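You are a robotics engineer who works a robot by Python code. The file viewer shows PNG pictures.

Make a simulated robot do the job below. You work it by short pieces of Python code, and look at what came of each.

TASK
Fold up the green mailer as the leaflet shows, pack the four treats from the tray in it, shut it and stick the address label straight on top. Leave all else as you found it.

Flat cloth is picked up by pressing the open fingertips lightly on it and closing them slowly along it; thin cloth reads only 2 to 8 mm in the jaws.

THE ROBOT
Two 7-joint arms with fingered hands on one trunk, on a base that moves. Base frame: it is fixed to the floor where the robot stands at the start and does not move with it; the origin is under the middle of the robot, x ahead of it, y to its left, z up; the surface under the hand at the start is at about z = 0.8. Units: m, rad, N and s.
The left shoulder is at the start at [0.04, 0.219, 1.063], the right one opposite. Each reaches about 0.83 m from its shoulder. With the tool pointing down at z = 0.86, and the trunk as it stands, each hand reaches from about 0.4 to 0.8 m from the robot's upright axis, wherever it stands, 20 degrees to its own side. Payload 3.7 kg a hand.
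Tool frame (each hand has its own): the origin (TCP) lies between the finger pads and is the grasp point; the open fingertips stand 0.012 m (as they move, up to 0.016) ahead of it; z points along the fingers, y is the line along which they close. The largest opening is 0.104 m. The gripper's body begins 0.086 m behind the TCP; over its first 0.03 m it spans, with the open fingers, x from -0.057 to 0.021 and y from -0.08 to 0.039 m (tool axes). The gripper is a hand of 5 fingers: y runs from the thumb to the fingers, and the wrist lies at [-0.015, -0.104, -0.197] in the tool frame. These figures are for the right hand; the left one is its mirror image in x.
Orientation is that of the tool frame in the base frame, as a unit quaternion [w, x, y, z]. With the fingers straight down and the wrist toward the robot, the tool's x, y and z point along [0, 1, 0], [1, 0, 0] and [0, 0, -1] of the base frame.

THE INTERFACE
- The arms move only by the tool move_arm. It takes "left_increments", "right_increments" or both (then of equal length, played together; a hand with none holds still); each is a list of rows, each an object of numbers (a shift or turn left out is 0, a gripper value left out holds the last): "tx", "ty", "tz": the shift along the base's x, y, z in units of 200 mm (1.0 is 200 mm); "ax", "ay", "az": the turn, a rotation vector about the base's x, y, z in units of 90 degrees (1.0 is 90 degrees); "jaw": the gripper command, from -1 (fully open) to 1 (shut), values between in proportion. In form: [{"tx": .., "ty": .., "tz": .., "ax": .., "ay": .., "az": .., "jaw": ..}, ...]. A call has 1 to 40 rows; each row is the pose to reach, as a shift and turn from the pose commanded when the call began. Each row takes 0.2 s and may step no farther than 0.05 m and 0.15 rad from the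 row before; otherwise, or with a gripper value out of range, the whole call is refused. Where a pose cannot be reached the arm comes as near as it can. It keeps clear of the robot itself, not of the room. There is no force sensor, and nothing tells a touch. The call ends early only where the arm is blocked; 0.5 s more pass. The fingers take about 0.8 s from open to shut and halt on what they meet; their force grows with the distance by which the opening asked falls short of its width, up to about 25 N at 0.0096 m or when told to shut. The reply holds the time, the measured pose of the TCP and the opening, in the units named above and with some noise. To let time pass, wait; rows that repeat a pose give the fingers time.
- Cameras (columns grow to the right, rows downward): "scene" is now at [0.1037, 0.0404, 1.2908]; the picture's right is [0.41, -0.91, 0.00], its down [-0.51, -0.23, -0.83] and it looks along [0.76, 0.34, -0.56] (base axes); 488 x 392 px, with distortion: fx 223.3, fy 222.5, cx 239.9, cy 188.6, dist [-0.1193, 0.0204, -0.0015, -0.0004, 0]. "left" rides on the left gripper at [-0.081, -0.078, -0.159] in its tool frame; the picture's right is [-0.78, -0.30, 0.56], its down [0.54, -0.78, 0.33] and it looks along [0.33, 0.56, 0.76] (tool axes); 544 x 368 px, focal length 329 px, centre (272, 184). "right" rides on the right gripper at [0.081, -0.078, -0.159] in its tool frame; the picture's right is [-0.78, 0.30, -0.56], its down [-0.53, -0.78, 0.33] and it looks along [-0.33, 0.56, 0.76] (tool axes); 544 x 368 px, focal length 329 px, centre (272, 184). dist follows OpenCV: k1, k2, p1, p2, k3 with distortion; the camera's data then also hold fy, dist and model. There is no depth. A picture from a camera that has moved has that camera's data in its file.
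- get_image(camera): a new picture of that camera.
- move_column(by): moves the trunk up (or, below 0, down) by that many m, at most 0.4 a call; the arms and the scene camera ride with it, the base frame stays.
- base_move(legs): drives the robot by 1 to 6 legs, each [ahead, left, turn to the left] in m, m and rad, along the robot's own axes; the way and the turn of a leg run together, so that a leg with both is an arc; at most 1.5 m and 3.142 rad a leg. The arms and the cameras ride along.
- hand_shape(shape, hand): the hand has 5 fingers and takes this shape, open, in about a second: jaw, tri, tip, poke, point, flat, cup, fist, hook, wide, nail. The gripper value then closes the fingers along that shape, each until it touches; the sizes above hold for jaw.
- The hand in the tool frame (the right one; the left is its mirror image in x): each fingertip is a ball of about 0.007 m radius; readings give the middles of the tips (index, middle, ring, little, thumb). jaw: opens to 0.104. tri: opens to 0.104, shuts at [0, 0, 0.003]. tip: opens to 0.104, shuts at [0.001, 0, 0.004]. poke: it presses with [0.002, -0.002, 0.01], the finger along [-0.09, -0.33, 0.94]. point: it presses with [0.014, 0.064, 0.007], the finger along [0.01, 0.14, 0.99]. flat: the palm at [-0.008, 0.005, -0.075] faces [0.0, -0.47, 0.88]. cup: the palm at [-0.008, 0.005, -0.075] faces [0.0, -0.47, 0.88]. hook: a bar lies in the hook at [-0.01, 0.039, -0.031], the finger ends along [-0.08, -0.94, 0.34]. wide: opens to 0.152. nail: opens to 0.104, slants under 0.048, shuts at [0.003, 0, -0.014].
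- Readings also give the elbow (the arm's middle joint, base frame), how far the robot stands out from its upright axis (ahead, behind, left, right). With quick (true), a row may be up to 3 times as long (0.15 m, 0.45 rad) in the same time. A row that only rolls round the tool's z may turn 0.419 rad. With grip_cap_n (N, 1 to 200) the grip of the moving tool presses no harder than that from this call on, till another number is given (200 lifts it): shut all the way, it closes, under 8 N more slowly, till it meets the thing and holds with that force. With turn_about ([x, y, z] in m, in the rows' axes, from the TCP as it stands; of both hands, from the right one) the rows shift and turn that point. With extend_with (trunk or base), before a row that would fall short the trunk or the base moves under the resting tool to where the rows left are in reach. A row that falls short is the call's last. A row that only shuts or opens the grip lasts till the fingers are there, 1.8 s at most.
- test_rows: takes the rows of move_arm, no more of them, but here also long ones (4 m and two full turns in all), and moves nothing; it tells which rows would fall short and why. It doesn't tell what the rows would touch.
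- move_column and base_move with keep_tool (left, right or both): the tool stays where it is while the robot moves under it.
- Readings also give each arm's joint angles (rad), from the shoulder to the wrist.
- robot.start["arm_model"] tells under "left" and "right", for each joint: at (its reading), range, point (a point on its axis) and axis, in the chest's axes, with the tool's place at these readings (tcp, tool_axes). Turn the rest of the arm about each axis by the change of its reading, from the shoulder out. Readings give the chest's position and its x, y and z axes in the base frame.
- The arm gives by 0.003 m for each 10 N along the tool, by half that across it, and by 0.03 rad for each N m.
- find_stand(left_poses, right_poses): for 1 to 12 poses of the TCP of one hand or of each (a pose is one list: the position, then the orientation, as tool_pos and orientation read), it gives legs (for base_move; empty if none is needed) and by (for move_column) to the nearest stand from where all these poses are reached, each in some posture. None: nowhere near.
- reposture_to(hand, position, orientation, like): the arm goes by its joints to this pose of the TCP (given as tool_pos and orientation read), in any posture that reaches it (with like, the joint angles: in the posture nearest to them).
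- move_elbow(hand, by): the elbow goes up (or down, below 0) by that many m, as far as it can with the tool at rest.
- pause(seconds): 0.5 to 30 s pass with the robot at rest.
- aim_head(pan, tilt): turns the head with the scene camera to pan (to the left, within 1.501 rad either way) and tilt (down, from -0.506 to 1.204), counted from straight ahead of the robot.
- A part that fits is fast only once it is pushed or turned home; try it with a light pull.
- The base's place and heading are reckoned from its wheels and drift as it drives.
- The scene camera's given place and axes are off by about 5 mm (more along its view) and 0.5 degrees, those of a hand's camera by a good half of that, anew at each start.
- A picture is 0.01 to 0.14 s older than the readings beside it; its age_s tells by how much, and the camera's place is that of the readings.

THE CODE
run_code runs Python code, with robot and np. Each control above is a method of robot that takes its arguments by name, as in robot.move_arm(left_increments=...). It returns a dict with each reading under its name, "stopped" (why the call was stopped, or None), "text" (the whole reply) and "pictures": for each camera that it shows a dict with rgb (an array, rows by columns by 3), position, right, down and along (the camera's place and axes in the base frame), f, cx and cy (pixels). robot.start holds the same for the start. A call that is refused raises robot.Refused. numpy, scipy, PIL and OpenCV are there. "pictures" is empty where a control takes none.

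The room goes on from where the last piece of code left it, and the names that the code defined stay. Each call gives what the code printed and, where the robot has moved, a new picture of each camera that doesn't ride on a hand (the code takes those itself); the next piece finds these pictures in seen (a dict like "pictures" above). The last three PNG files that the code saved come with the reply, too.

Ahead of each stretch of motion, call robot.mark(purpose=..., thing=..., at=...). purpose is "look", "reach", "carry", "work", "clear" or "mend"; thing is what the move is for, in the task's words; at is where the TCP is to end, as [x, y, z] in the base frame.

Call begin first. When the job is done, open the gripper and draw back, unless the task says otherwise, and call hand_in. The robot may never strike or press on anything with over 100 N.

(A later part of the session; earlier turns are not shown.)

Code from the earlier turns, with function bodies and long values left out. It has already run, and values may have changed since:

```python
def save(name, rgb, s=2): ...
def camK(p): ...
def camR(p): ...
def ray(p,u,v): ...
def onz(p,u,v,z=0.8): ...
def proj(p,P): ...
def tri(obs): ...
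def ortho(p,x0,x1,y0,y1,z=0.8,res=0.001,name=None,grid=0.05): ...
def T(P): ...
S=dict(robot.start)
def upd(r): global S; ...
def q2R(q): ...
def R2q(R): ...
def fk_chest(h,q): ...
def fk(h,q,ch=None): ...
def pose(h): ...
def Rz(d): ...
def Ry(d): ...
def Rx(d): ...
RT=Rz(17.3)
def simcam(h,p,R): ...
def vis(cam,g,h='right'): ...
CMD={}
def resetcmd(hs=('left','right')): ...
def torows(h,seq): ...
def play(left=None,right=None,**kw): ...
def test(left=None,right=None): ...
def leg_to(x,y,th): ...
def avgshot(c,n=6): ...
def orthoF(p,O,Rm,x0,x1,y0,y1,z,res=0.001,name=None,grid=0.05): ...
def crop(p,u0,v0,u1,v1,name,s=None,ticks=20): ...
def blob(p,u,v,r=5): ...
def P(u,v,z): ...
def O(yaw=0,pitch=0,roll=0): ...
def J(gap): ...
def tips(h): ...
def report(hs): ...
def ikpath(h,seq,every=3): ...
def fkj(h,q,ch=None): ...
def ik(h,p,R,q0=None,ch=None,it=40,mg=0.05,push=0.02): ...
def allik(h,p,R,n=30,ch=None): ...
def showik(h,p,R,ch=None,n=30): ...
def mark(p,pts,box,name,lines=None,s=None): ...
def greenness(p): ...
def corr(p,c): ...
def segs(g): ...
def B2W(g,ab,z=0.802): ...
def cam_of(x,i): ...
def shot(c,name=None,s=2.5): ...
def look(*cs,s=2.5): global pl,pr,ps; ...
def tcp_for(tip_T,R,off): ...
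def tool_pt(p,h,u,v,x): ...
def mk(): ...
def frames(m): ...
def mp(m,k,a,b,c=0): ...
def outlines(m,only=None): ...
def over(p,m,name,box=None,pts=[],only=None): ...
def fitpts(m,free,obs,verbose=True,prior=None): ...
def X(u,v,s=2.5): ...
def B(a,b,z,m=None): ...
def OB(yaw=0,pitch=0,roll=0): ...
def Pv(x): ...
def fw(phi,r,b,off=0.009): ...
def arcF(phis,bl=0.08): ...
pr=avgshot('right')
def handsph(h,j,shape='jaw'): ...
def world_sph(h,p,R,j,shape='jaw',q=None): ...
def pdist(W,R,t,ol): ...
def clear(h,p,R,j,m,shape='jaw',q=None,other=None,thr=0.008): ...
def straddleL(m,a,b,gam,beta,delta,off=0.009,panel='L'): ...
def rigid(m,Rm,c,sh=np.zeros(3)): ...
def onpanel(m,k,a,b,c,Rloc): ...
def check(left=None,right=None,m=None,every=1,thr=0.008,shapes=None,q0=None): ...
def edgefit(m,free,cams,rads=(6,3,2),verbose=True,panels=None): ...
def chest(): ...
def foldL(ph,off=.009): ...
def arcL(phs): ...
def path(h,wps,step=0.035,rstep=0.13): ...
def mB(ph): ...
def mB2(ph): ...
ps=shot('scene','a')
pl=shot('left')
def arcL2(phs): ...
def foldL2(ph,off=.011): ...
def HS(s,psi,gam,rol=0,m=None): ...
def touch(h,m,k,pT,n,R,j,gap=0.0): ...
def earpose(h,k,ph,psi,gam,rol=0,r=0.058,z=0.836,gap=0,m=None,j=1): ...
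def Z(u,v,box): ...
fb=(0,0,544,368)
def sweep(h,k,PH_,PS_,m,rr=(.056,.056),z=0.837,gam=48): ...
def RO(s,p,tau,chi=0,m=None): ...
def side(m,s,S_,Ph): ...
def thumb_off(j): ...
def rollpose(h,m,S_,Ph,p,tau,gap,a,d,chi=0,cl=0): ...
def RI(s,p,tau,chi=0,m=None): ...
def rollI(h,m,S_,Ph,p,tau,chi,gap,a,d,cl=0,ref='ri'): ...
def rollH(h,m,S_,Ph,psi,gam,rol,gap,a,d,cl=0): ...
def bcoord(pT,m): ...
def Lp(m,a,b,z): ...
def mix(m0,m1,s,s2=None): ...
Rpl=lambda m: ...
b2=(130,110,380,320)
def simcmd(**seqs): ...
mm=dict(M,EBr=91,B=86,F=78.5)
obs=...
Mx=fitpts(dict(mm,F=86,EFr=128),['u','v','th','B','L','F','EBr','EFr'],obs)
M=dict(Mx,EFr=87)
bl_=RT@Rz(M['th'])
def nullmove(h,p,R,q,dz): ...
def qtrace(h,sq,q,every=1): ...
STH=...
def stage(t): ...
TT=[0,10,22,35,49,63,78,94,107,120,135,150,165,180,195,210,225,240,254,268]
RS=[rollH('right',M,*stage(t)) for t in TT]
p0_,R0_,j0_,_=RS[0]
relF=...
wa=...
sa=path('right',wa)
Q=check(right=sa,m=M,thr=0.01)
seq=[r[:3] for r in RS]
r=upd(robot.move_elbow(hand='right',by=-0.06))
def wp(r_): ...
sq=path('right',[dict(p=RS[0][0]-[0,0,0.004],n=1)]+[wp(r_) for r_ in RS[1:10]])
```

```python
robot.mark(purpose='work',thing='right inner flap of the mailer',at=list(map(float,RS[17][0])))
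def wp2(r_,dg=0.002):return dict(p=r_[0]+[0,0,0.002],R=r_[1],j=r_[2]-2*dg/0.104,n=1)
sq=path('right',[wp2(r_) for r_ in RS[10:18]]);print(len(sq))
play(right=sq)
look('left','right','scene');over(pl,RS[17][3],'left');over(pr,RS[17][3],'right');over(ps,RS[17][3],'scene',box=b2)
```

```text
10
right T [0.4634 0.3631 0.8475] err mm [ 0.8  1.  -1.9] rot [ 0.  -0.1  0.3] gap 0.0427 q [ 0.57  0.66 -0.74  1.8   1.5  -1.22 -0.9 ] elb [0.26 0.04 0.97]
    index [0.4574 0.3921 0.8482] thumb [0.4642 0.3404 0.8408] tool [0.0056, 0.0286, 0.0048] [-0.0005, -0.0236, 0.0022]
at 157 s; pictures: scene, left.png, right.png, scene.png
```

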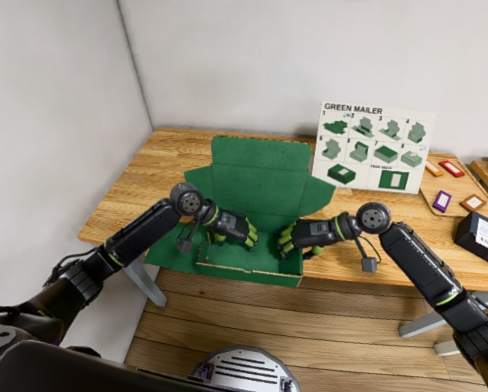

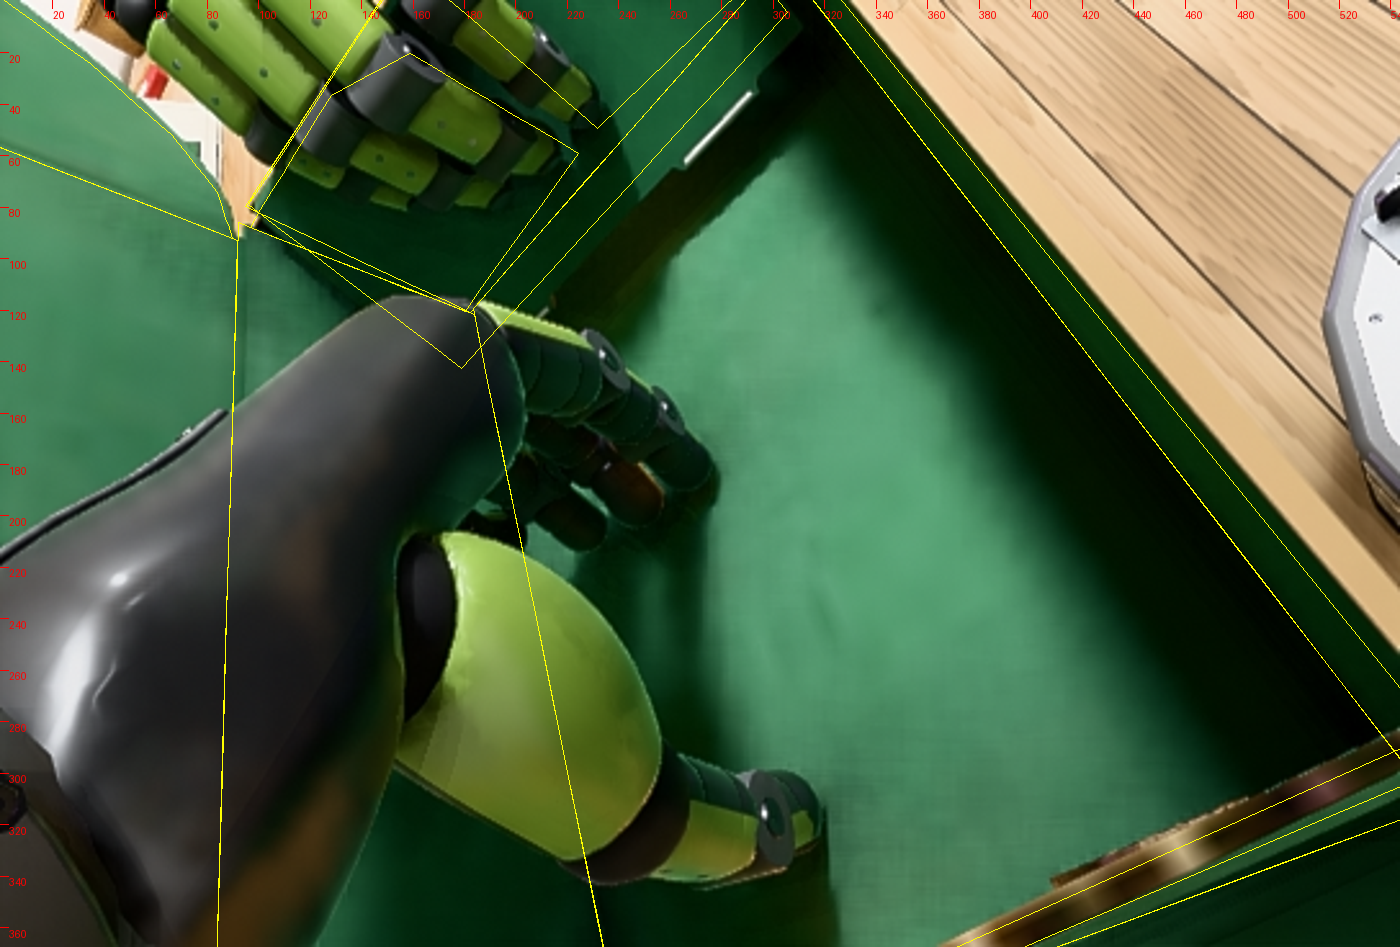

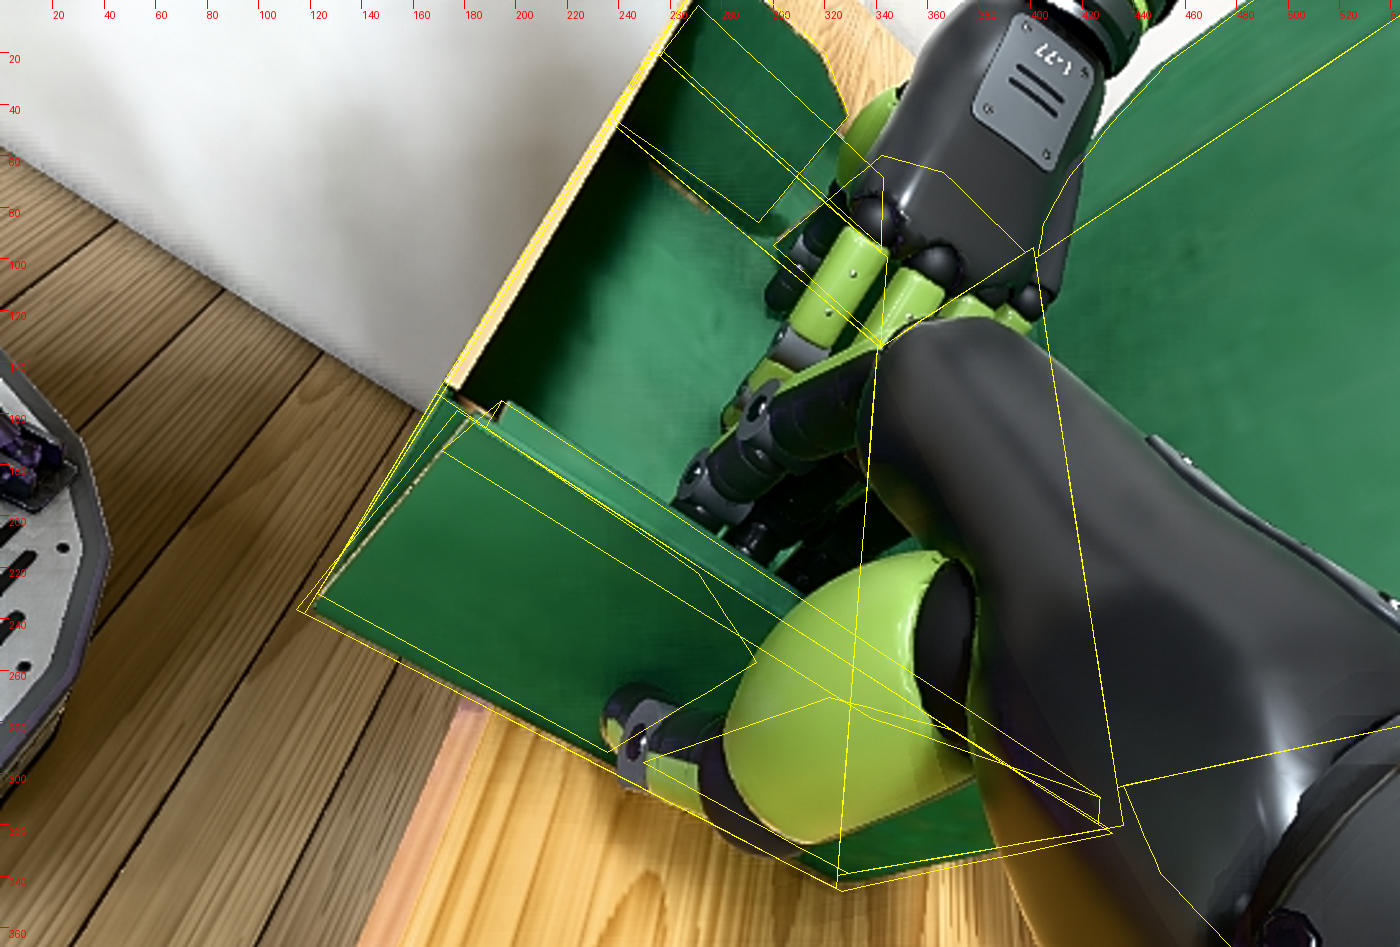

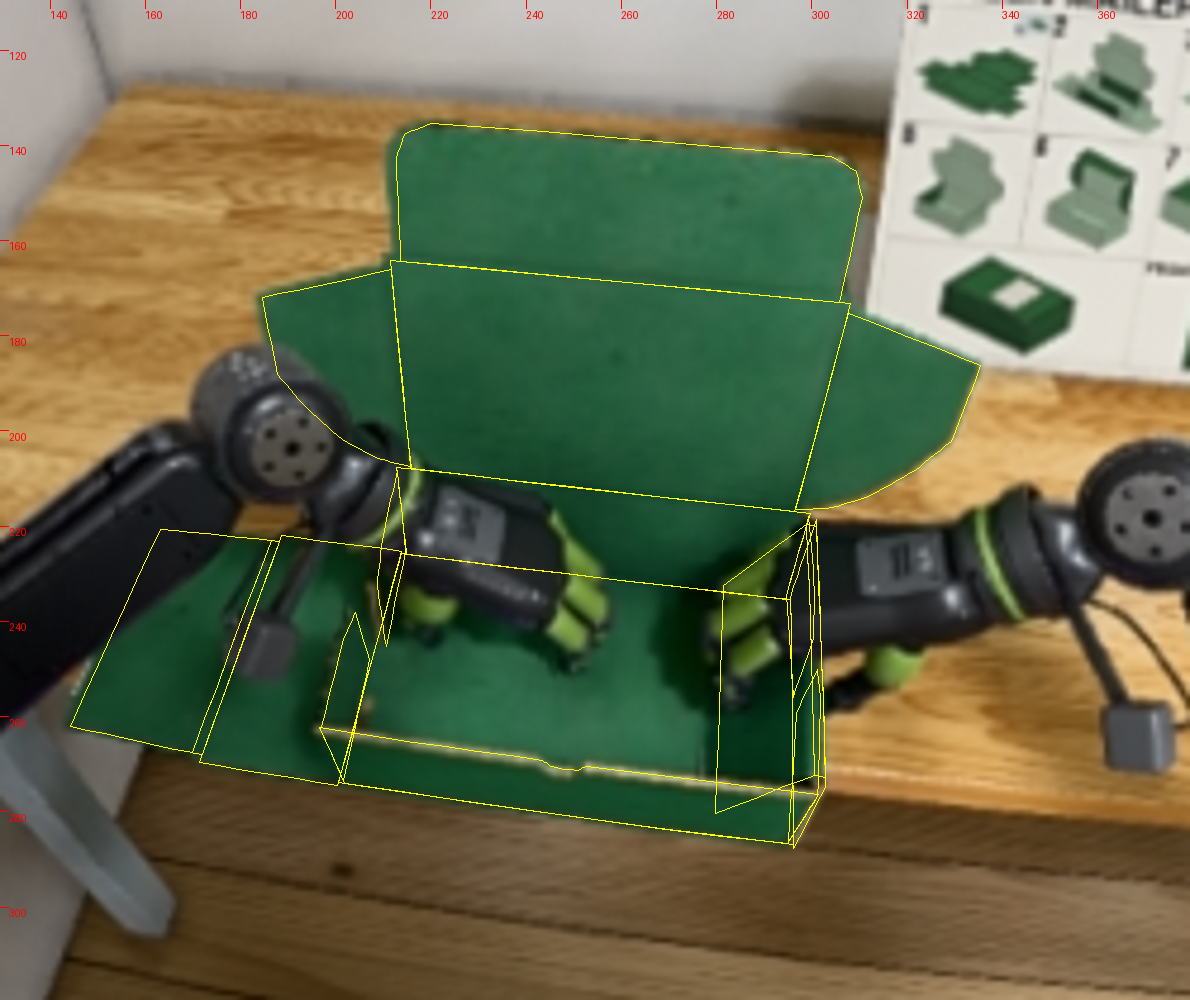

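```python
robot.mark(purpose='work',thing='right inner flap of the mailer',at=list(map(float,RS[19][0])))
sq=path('right',[wp2(RS[18]),wp2(RS[19]),dict(p=RS[19][0]-[0,0,0.002],j=J(0.003),n=1),dict(j=1,n=1)])
play(right=sq,grip_cap_n=20)
print(S['right_fingertips'])
look('left','right');over(pl,side(M,-1,90,180),'left');crop(pl,160,0,330,130,'slots')
```

```text
right T [0.463  0.3548 0.8415] err mm [0.4 2.6 3.9] rot [ 0.5 -0.2  0.1] gap 0.0252 q [ 0.62  0.65 -0.79  1.81  1.41 -1.27 -0.82] elb [0.26 0.04 0.98]
    index [0.4571 0.3754 0.8384] thumb [0.4638 0.3424 0.8396] tool [0.0058, 0.0204, 0.0047] [-0.0006, -0.0125, 0.0009]
[[0.0058, 0.0204, 0.0047], [-0.0108, 0.0197, 0.0032], [-0.0278, 0.0208, -0.001], [-0.0425, 0.018, -0.0113], [-0.0006, -0.0125, 0.0009]]
at 159 s; pictures: scene, right.png, left.png, slots.png
```

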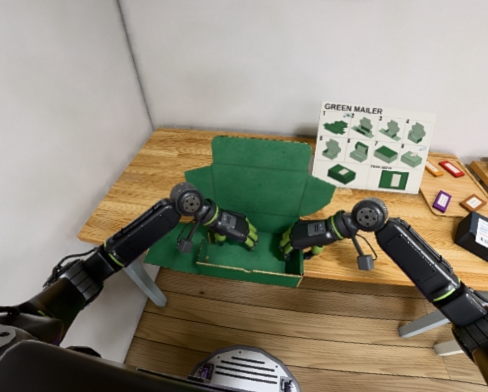

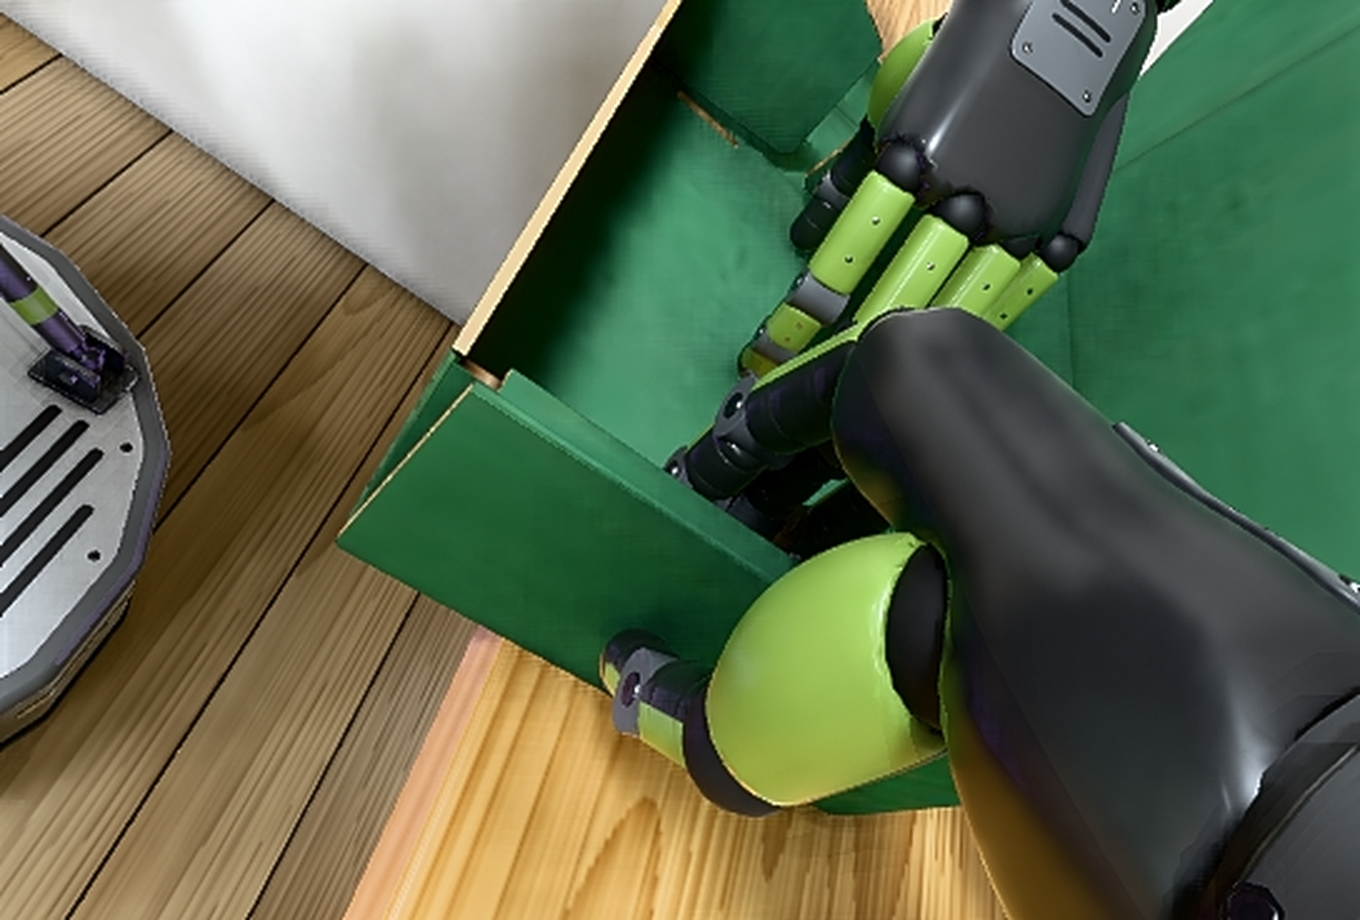

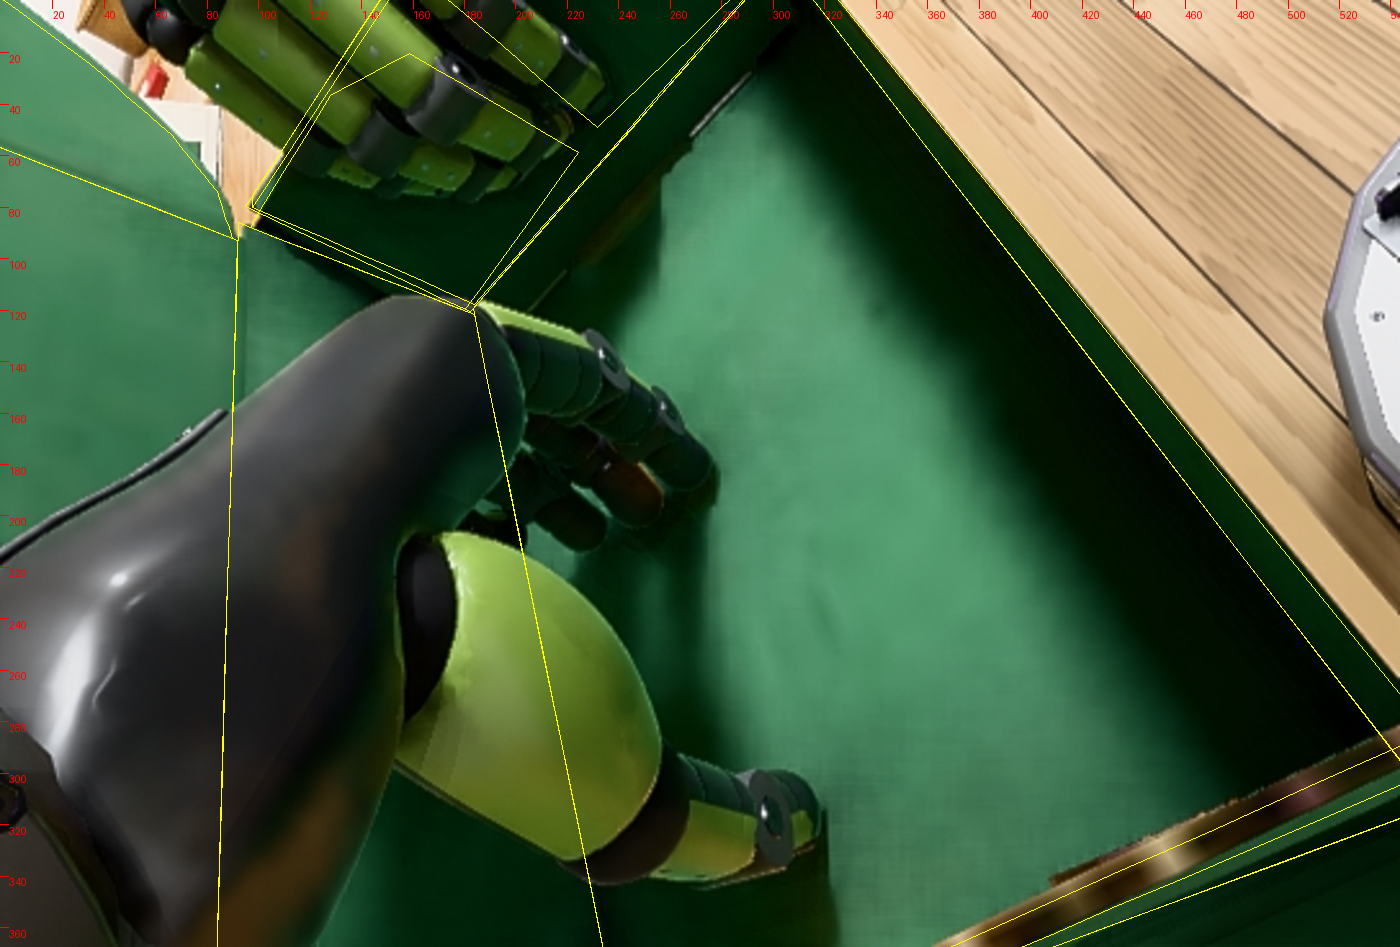

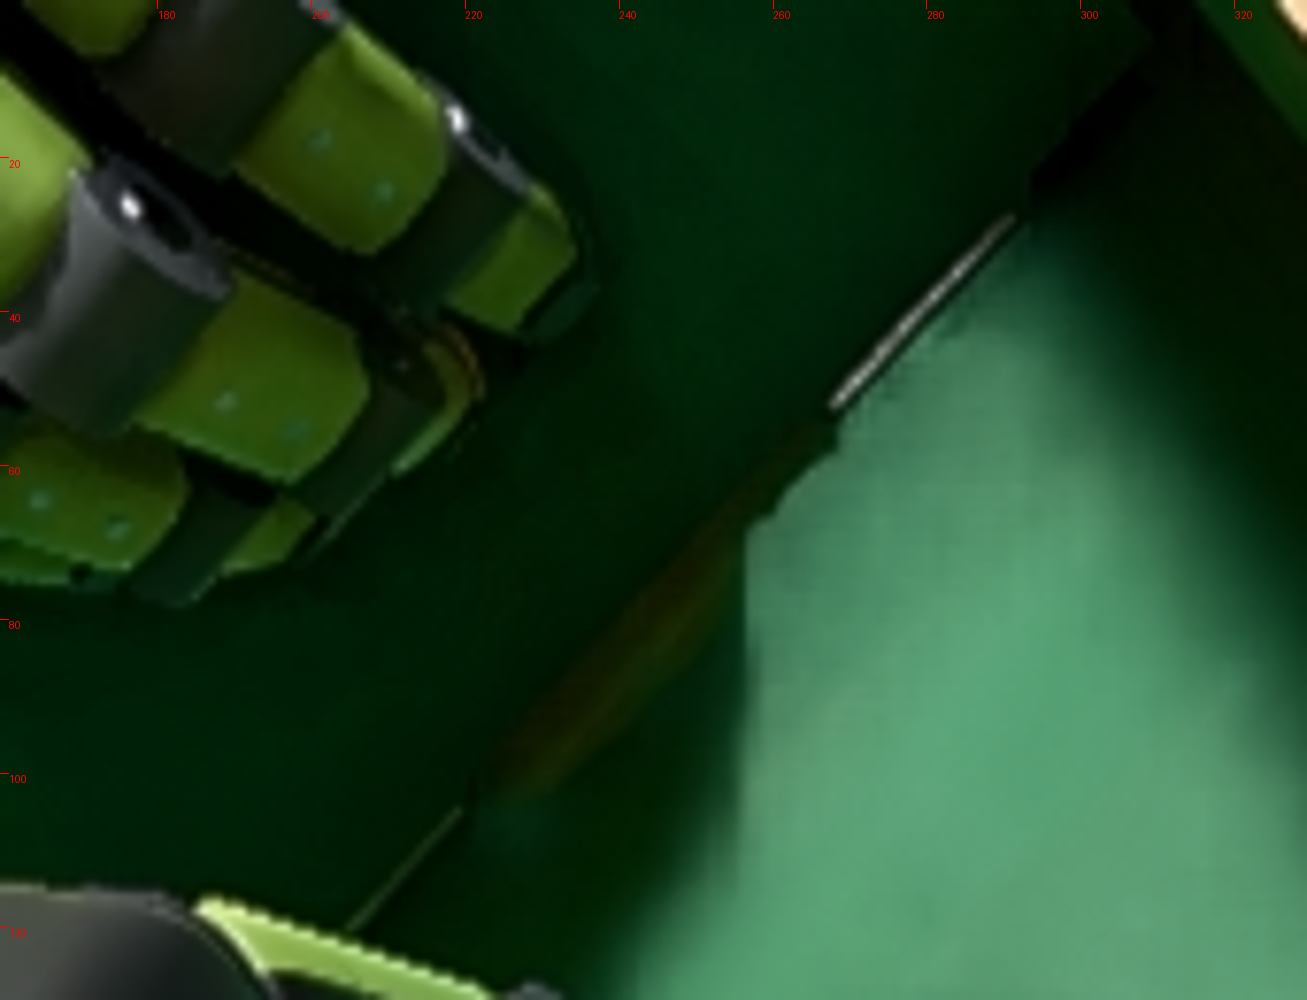

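```python
for uv in[(268,52),(291,28),(219,105)]:print(np.round(bcoord(T(onz(pl,*uv,z=0.805)),M),4))
p_,R_=CMD['right']['p'],CMD['right']['R']
Rt_=bl_@Rx(5)@bl_.T@R_
print(T(Rt_[:,1]))
play(right=path('right',[dict(p=p_+[0,0,0.005]+bl_@[0,0.002,0],R=Rt_,n=2)]),grip_cap_n=200)
print(S['right_fingertips'])
look('left','right');crop(pl,160,0,330,130,'slots')
```

```text
[-0.0311 -0.0966  0.805 ]
[-0.0558 -0.0959  0.805 ]
[ 0.0306 -0.0965  0.805 ]
[-0.0077  0.9877  0.1564]
right T [0.4638 0.3545 0.8417] err mm [ 1.2  0.4 -0.9] rot [-0.5  0.1  0.1] gap 0.0214 q [ 0.58  0.67 -0.76  1.8   1.48 -1.24 -0.88] elb [0.26 0.04 0.97]
    index [0.4579 0.3727 0.8407] thumb [0.4645 0.3423 0.839 ] tool [0.0057, 0.0179, 0.0037] [-0.0006, -0.0125, 0.0009]
[[0.0057, 0.0179, 0.0037], [-0.0091, 0.0194, 0.0035], [-0.0287, 0.019, -0.0006], [-0.0432, 0.0168, -0.0119], [-0.0006, -0.0125, 0.0009]]
at 160 s; pictures: scene, left.png, right.png, slots.png
```

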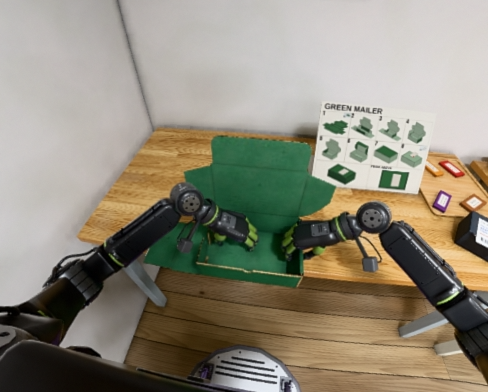

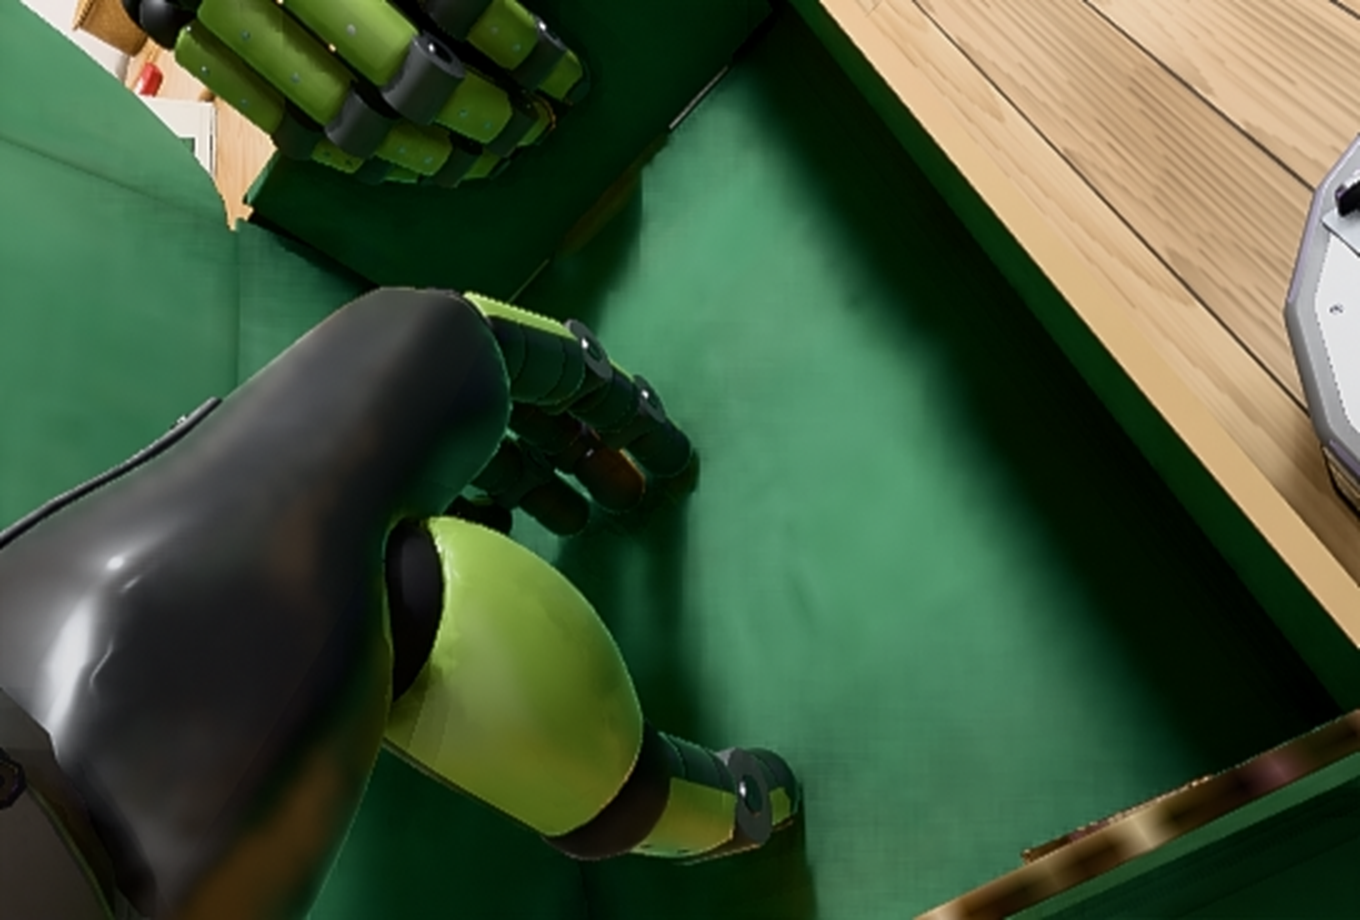

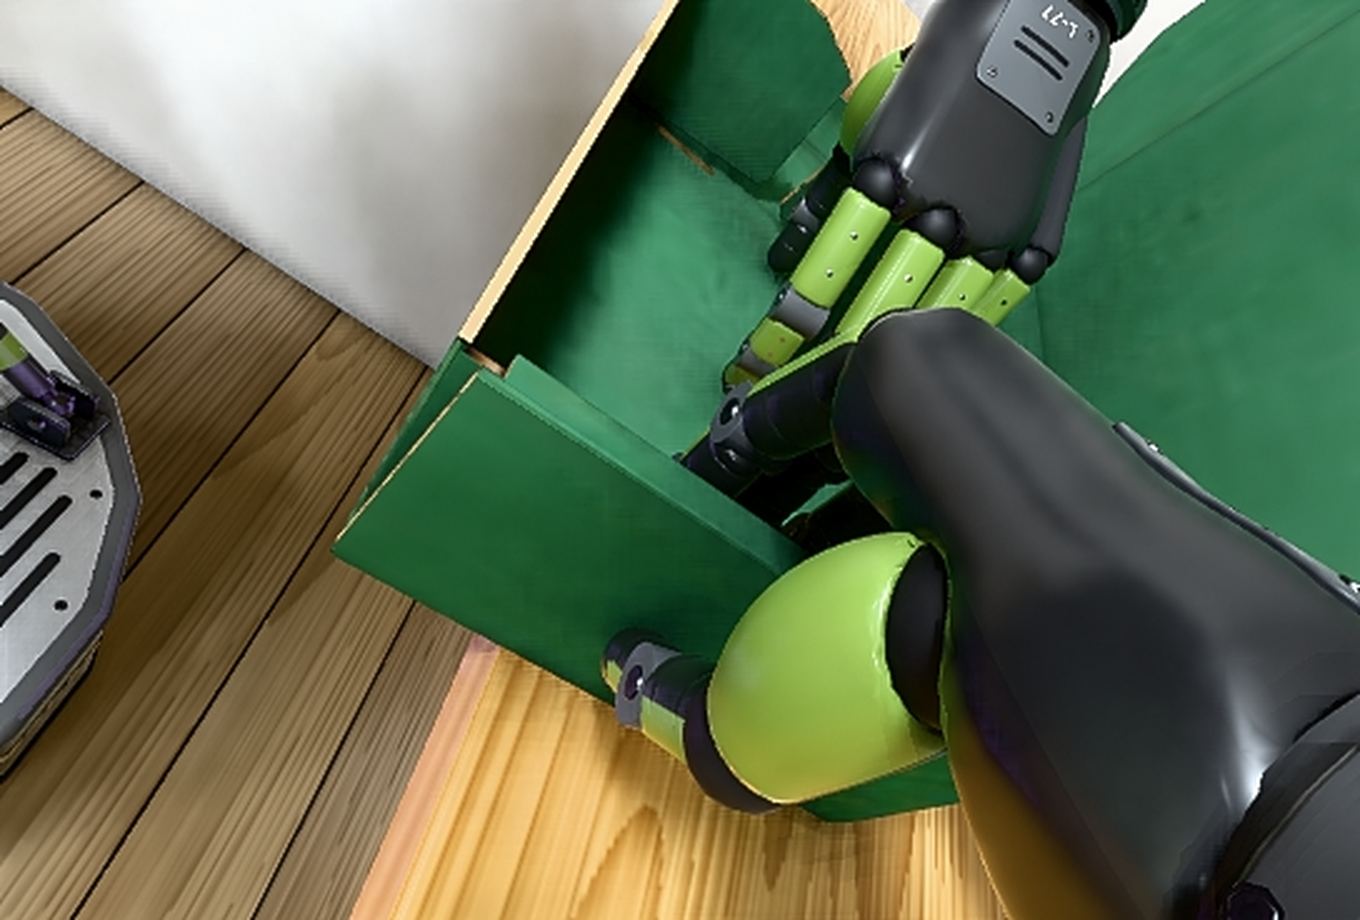

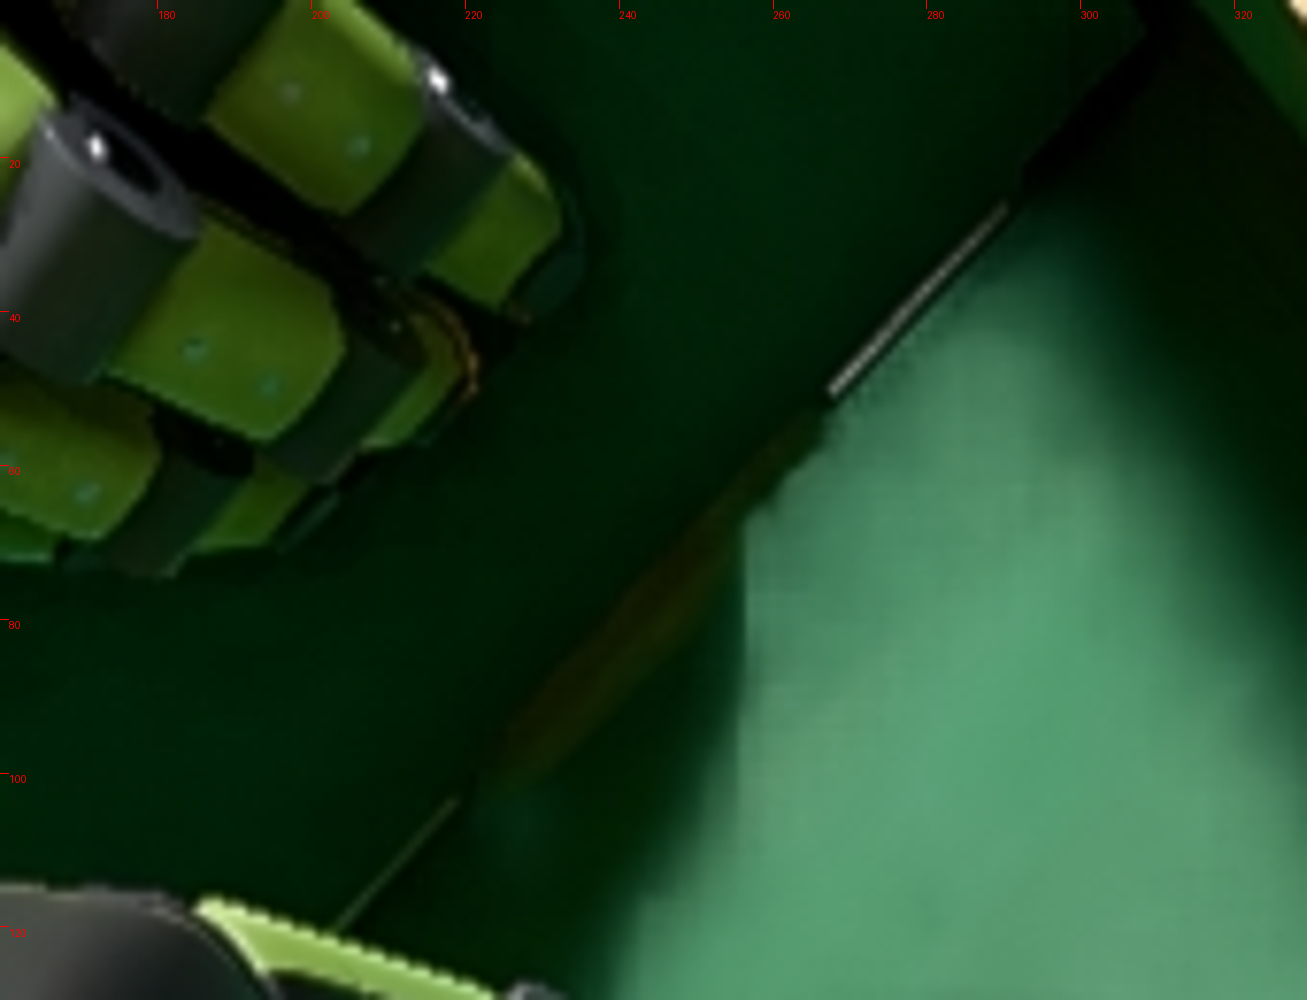

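```python
def bright(p,g=0.5):
    q=dict(p);q['rgb']=(255*(p['rgb']/255.)**g).astype(np.uint8);return q
pl=avgshot('left',10);pr=avgshot('right',10)
crop(bright(pl,0.45),80,0,330,140,'slots');crop(bright(pr,0.7),165,120,245,185,'top',ticks=10);crop(bright(pl,0.5),85,55,135,105,'top2',ticks=10)
```

```text
at 161 s; pictures: slots.png, top.png, top2.png
```

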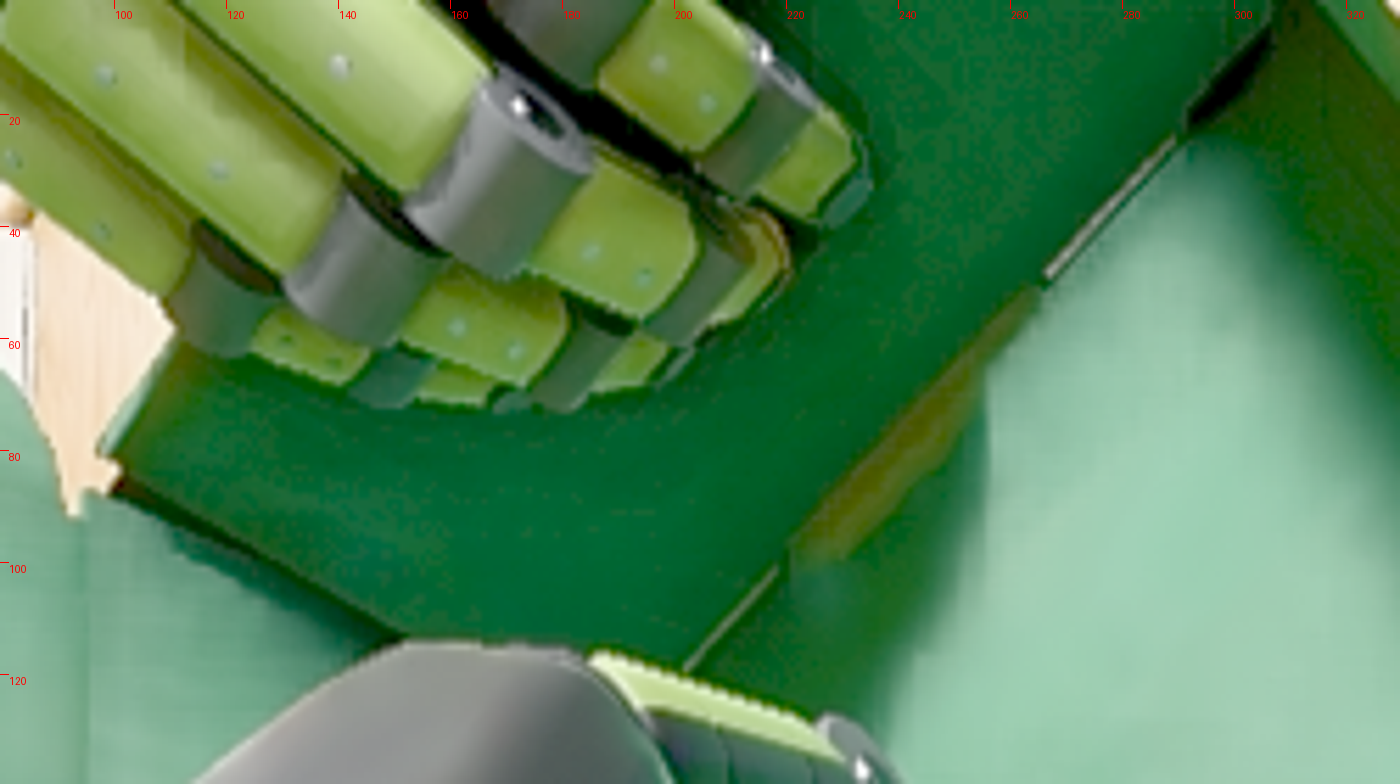

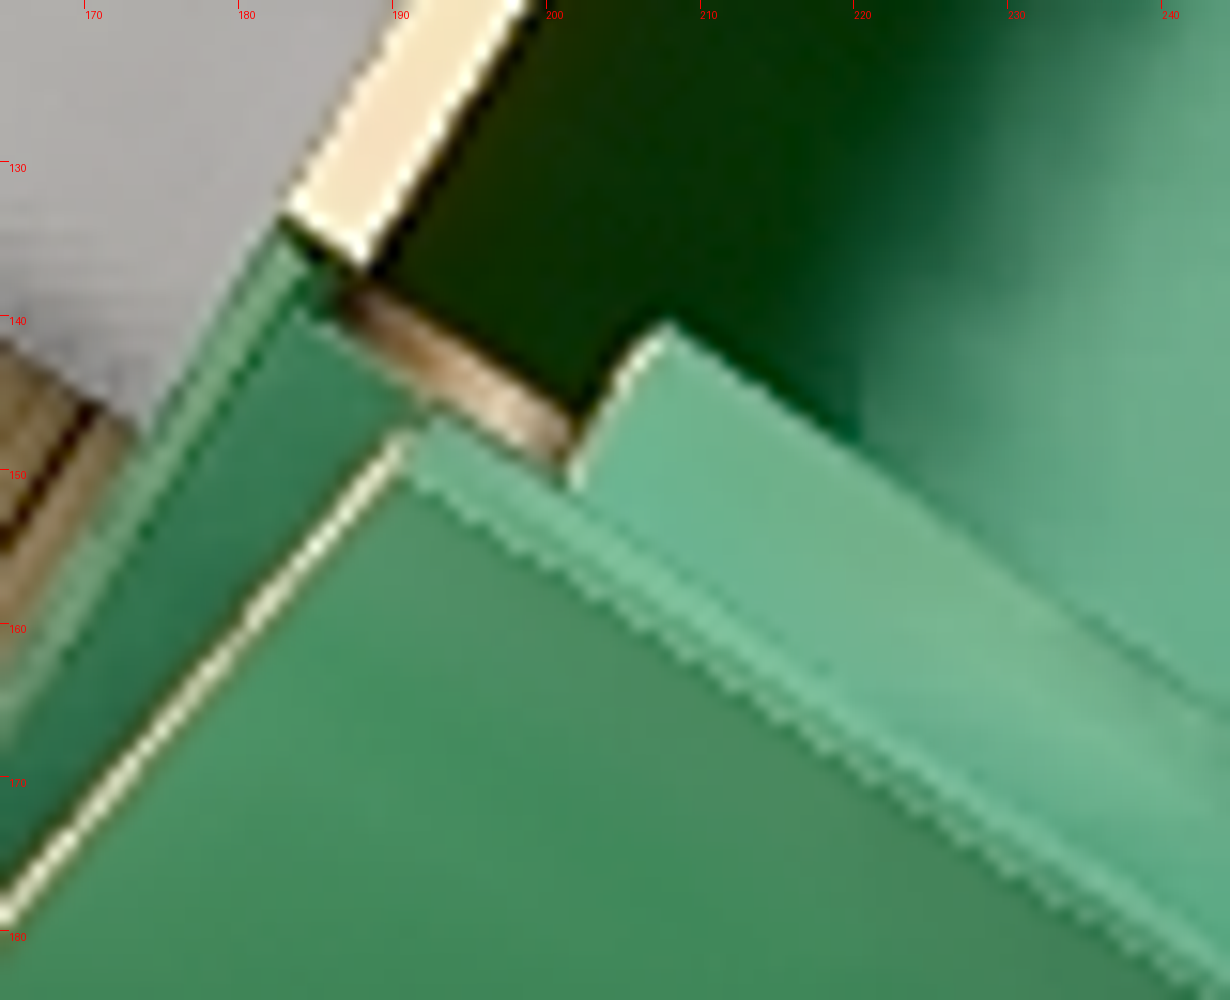

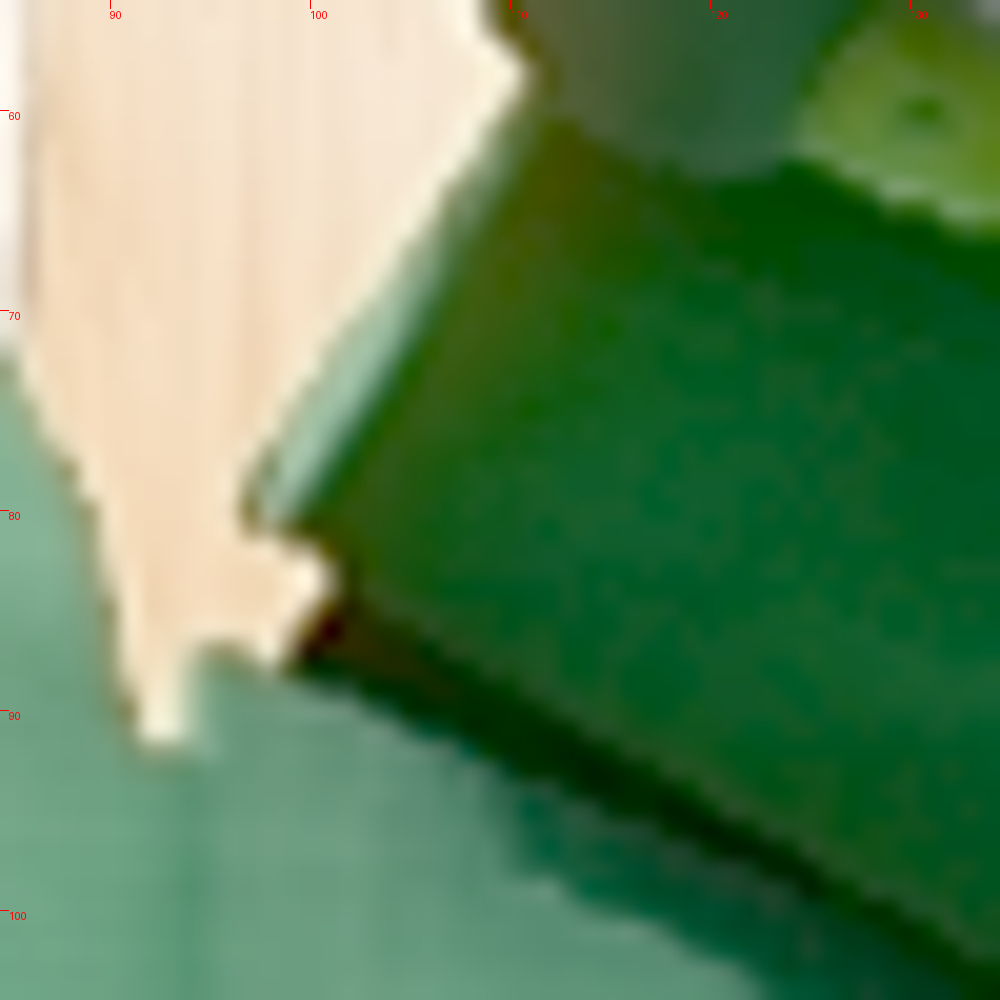

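```python
r=upd(robot.pause(seconds=1.0));report(['right']);print(S['right_fingertips']);print(r['text'][-600:])
pl=avgshot('left',6);crop(bright(pl,0.45),80,0,330,140,'slots')
```

```text
right T [0.4639 0.3541 0.8418] err mm [ 1.3 -0.1 -0.8] rot [-0.8 -0.   0.1] gap 0.0196 q [ 0.58  0.67 -0.76  1.8   1.47 -1.24 -0.88] elb [0.26 0.04 0.97]
    index [0.4574 0.3706 0.8411] thumb [0.463  0.3421 0.8394] tool [0.0063, 0.0163, 0.0031] [0.001, -0.0122, 0.0007]
[[0.0063, 0.0163, 0.0031], [-0.011, 0.0168, 0.0031], [-0.0274, 0.0164, -0.0003], [-0.0419, 0.0166, -0.0124], [0.001, -0.0122, 0.0007]]

right_finger_gap: 0.0196
right_shape: jaw
right_fingertips: [[0.0063, 0.0163, 0.0031], [-0.011, 0.0168, 0.0031], [-0.0274, 0.0164, -0.0003], [-0.0419, 0.0166, -0.0124], [0.001, -0.0122, 0.0007]]
right_joint angles: [0.585, 0.668, -0.757, 1.799, 1.473, -1.236, -0.885]
right_elbow: [0.2332, 0.1134, 0.9749]
trunk travel left (down, up): [-0.421, 0.05]
robot x, y, heading: [-0.0715, 0.4467, 0.297]
stands out: [0.478, 0.33, 0.45, 0.485]
chest position: [-0.0721, 0.4438, 1.1853]
chest axes: [[0.9563, 0.2925, 0.0005], [-0.2925, 0.9563, 0.0008], [-0.0002, -0.0009, 1.0]]
head pan, tilt: [0.152, 0.799]
at 162 s; pictures: scene, slots.png
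```

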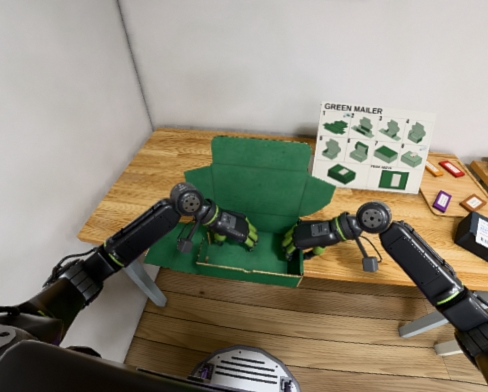

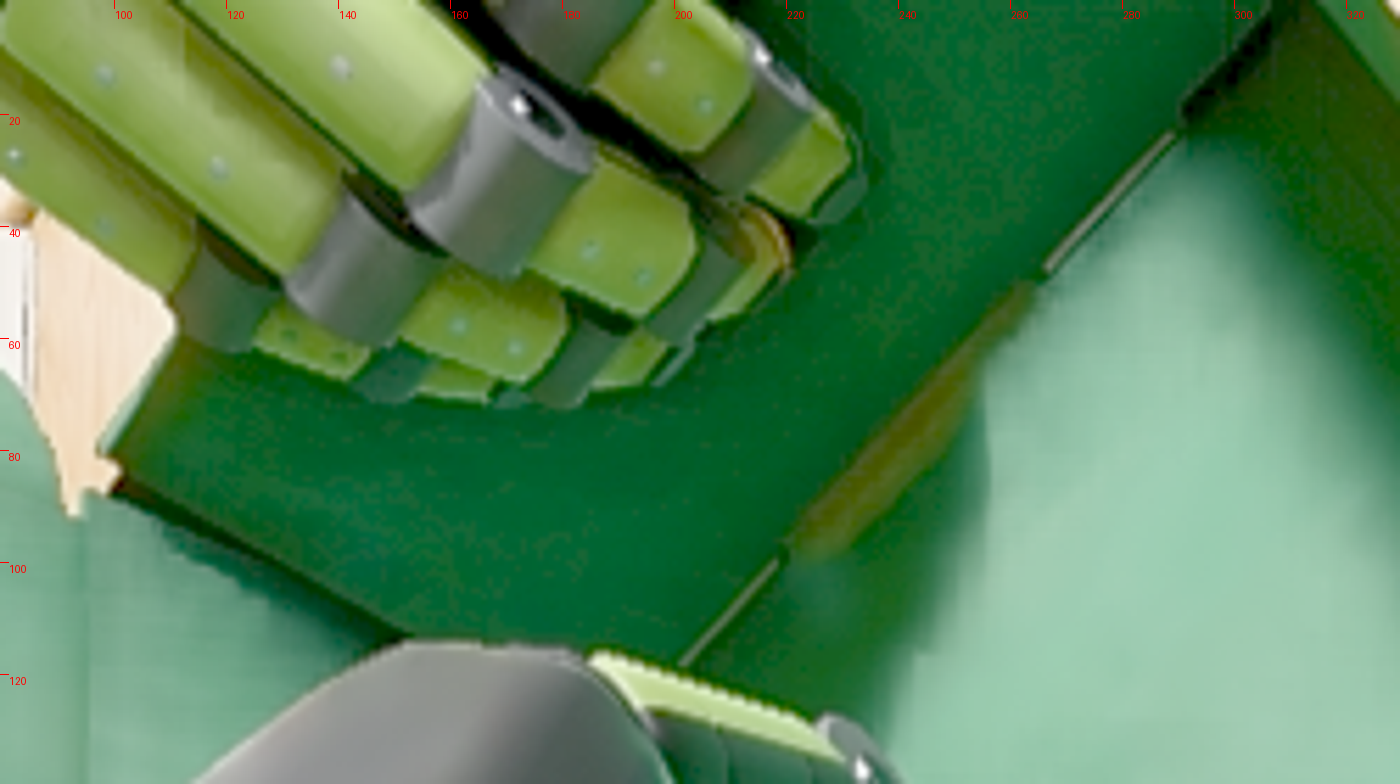

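```python
p_,R_=CMD['right']['p'],CMD['right']['R']
piv=RT@(tips('right')[4]+Rz(M['th'])@[0,0.007,0])
def rock(a,sh):
    Rr_=bl_@Rx(a)@bl_.T;return dict(p=piv+Rr_@(p_-piv)+bl_@sh,R=Rr_@R_,n=1)
play(right=path('right',[rock(3,[0,-0.0005,0.0005]),rock(6,[0,-0.001,0.001]),rock(9,[0,-0.002,0.0015]),rock(11,[0,-0.0025,0.002])]))
print(S['right_fingertips'])
look('right');pl=avgshot('left',6);crop(bright(pl,0.45),80,0,330,140,'slots')
```

```text
right T [0.4626 0.3503 0.8427] err mm [-0.  -0.7 -2.8] rot [-0.5  0.1  0.5] gap 0.0129 q [ 0.48  0.69 -0.65  1.73  1.67 -1.18 -1.1 ] elb [0.23 0.04 0.97]
    index [0.4562 0.3615 0.8435] thumb [0.4625 0.343  0.8394] tool [0.0062, 0.0109, 0.003] [0.0002, -0.008, 0.0007]
[[0.0062, 0.0109, 0.003], [-0.011, 0.0125, 0.002], [-0.0281, 0.013, -0.001], [-0.0419, 0.0166, -0.0124], [0.0002, -0.008, 0.0007]]
at 164 s; pictures: scene, right.png, slots.png
```

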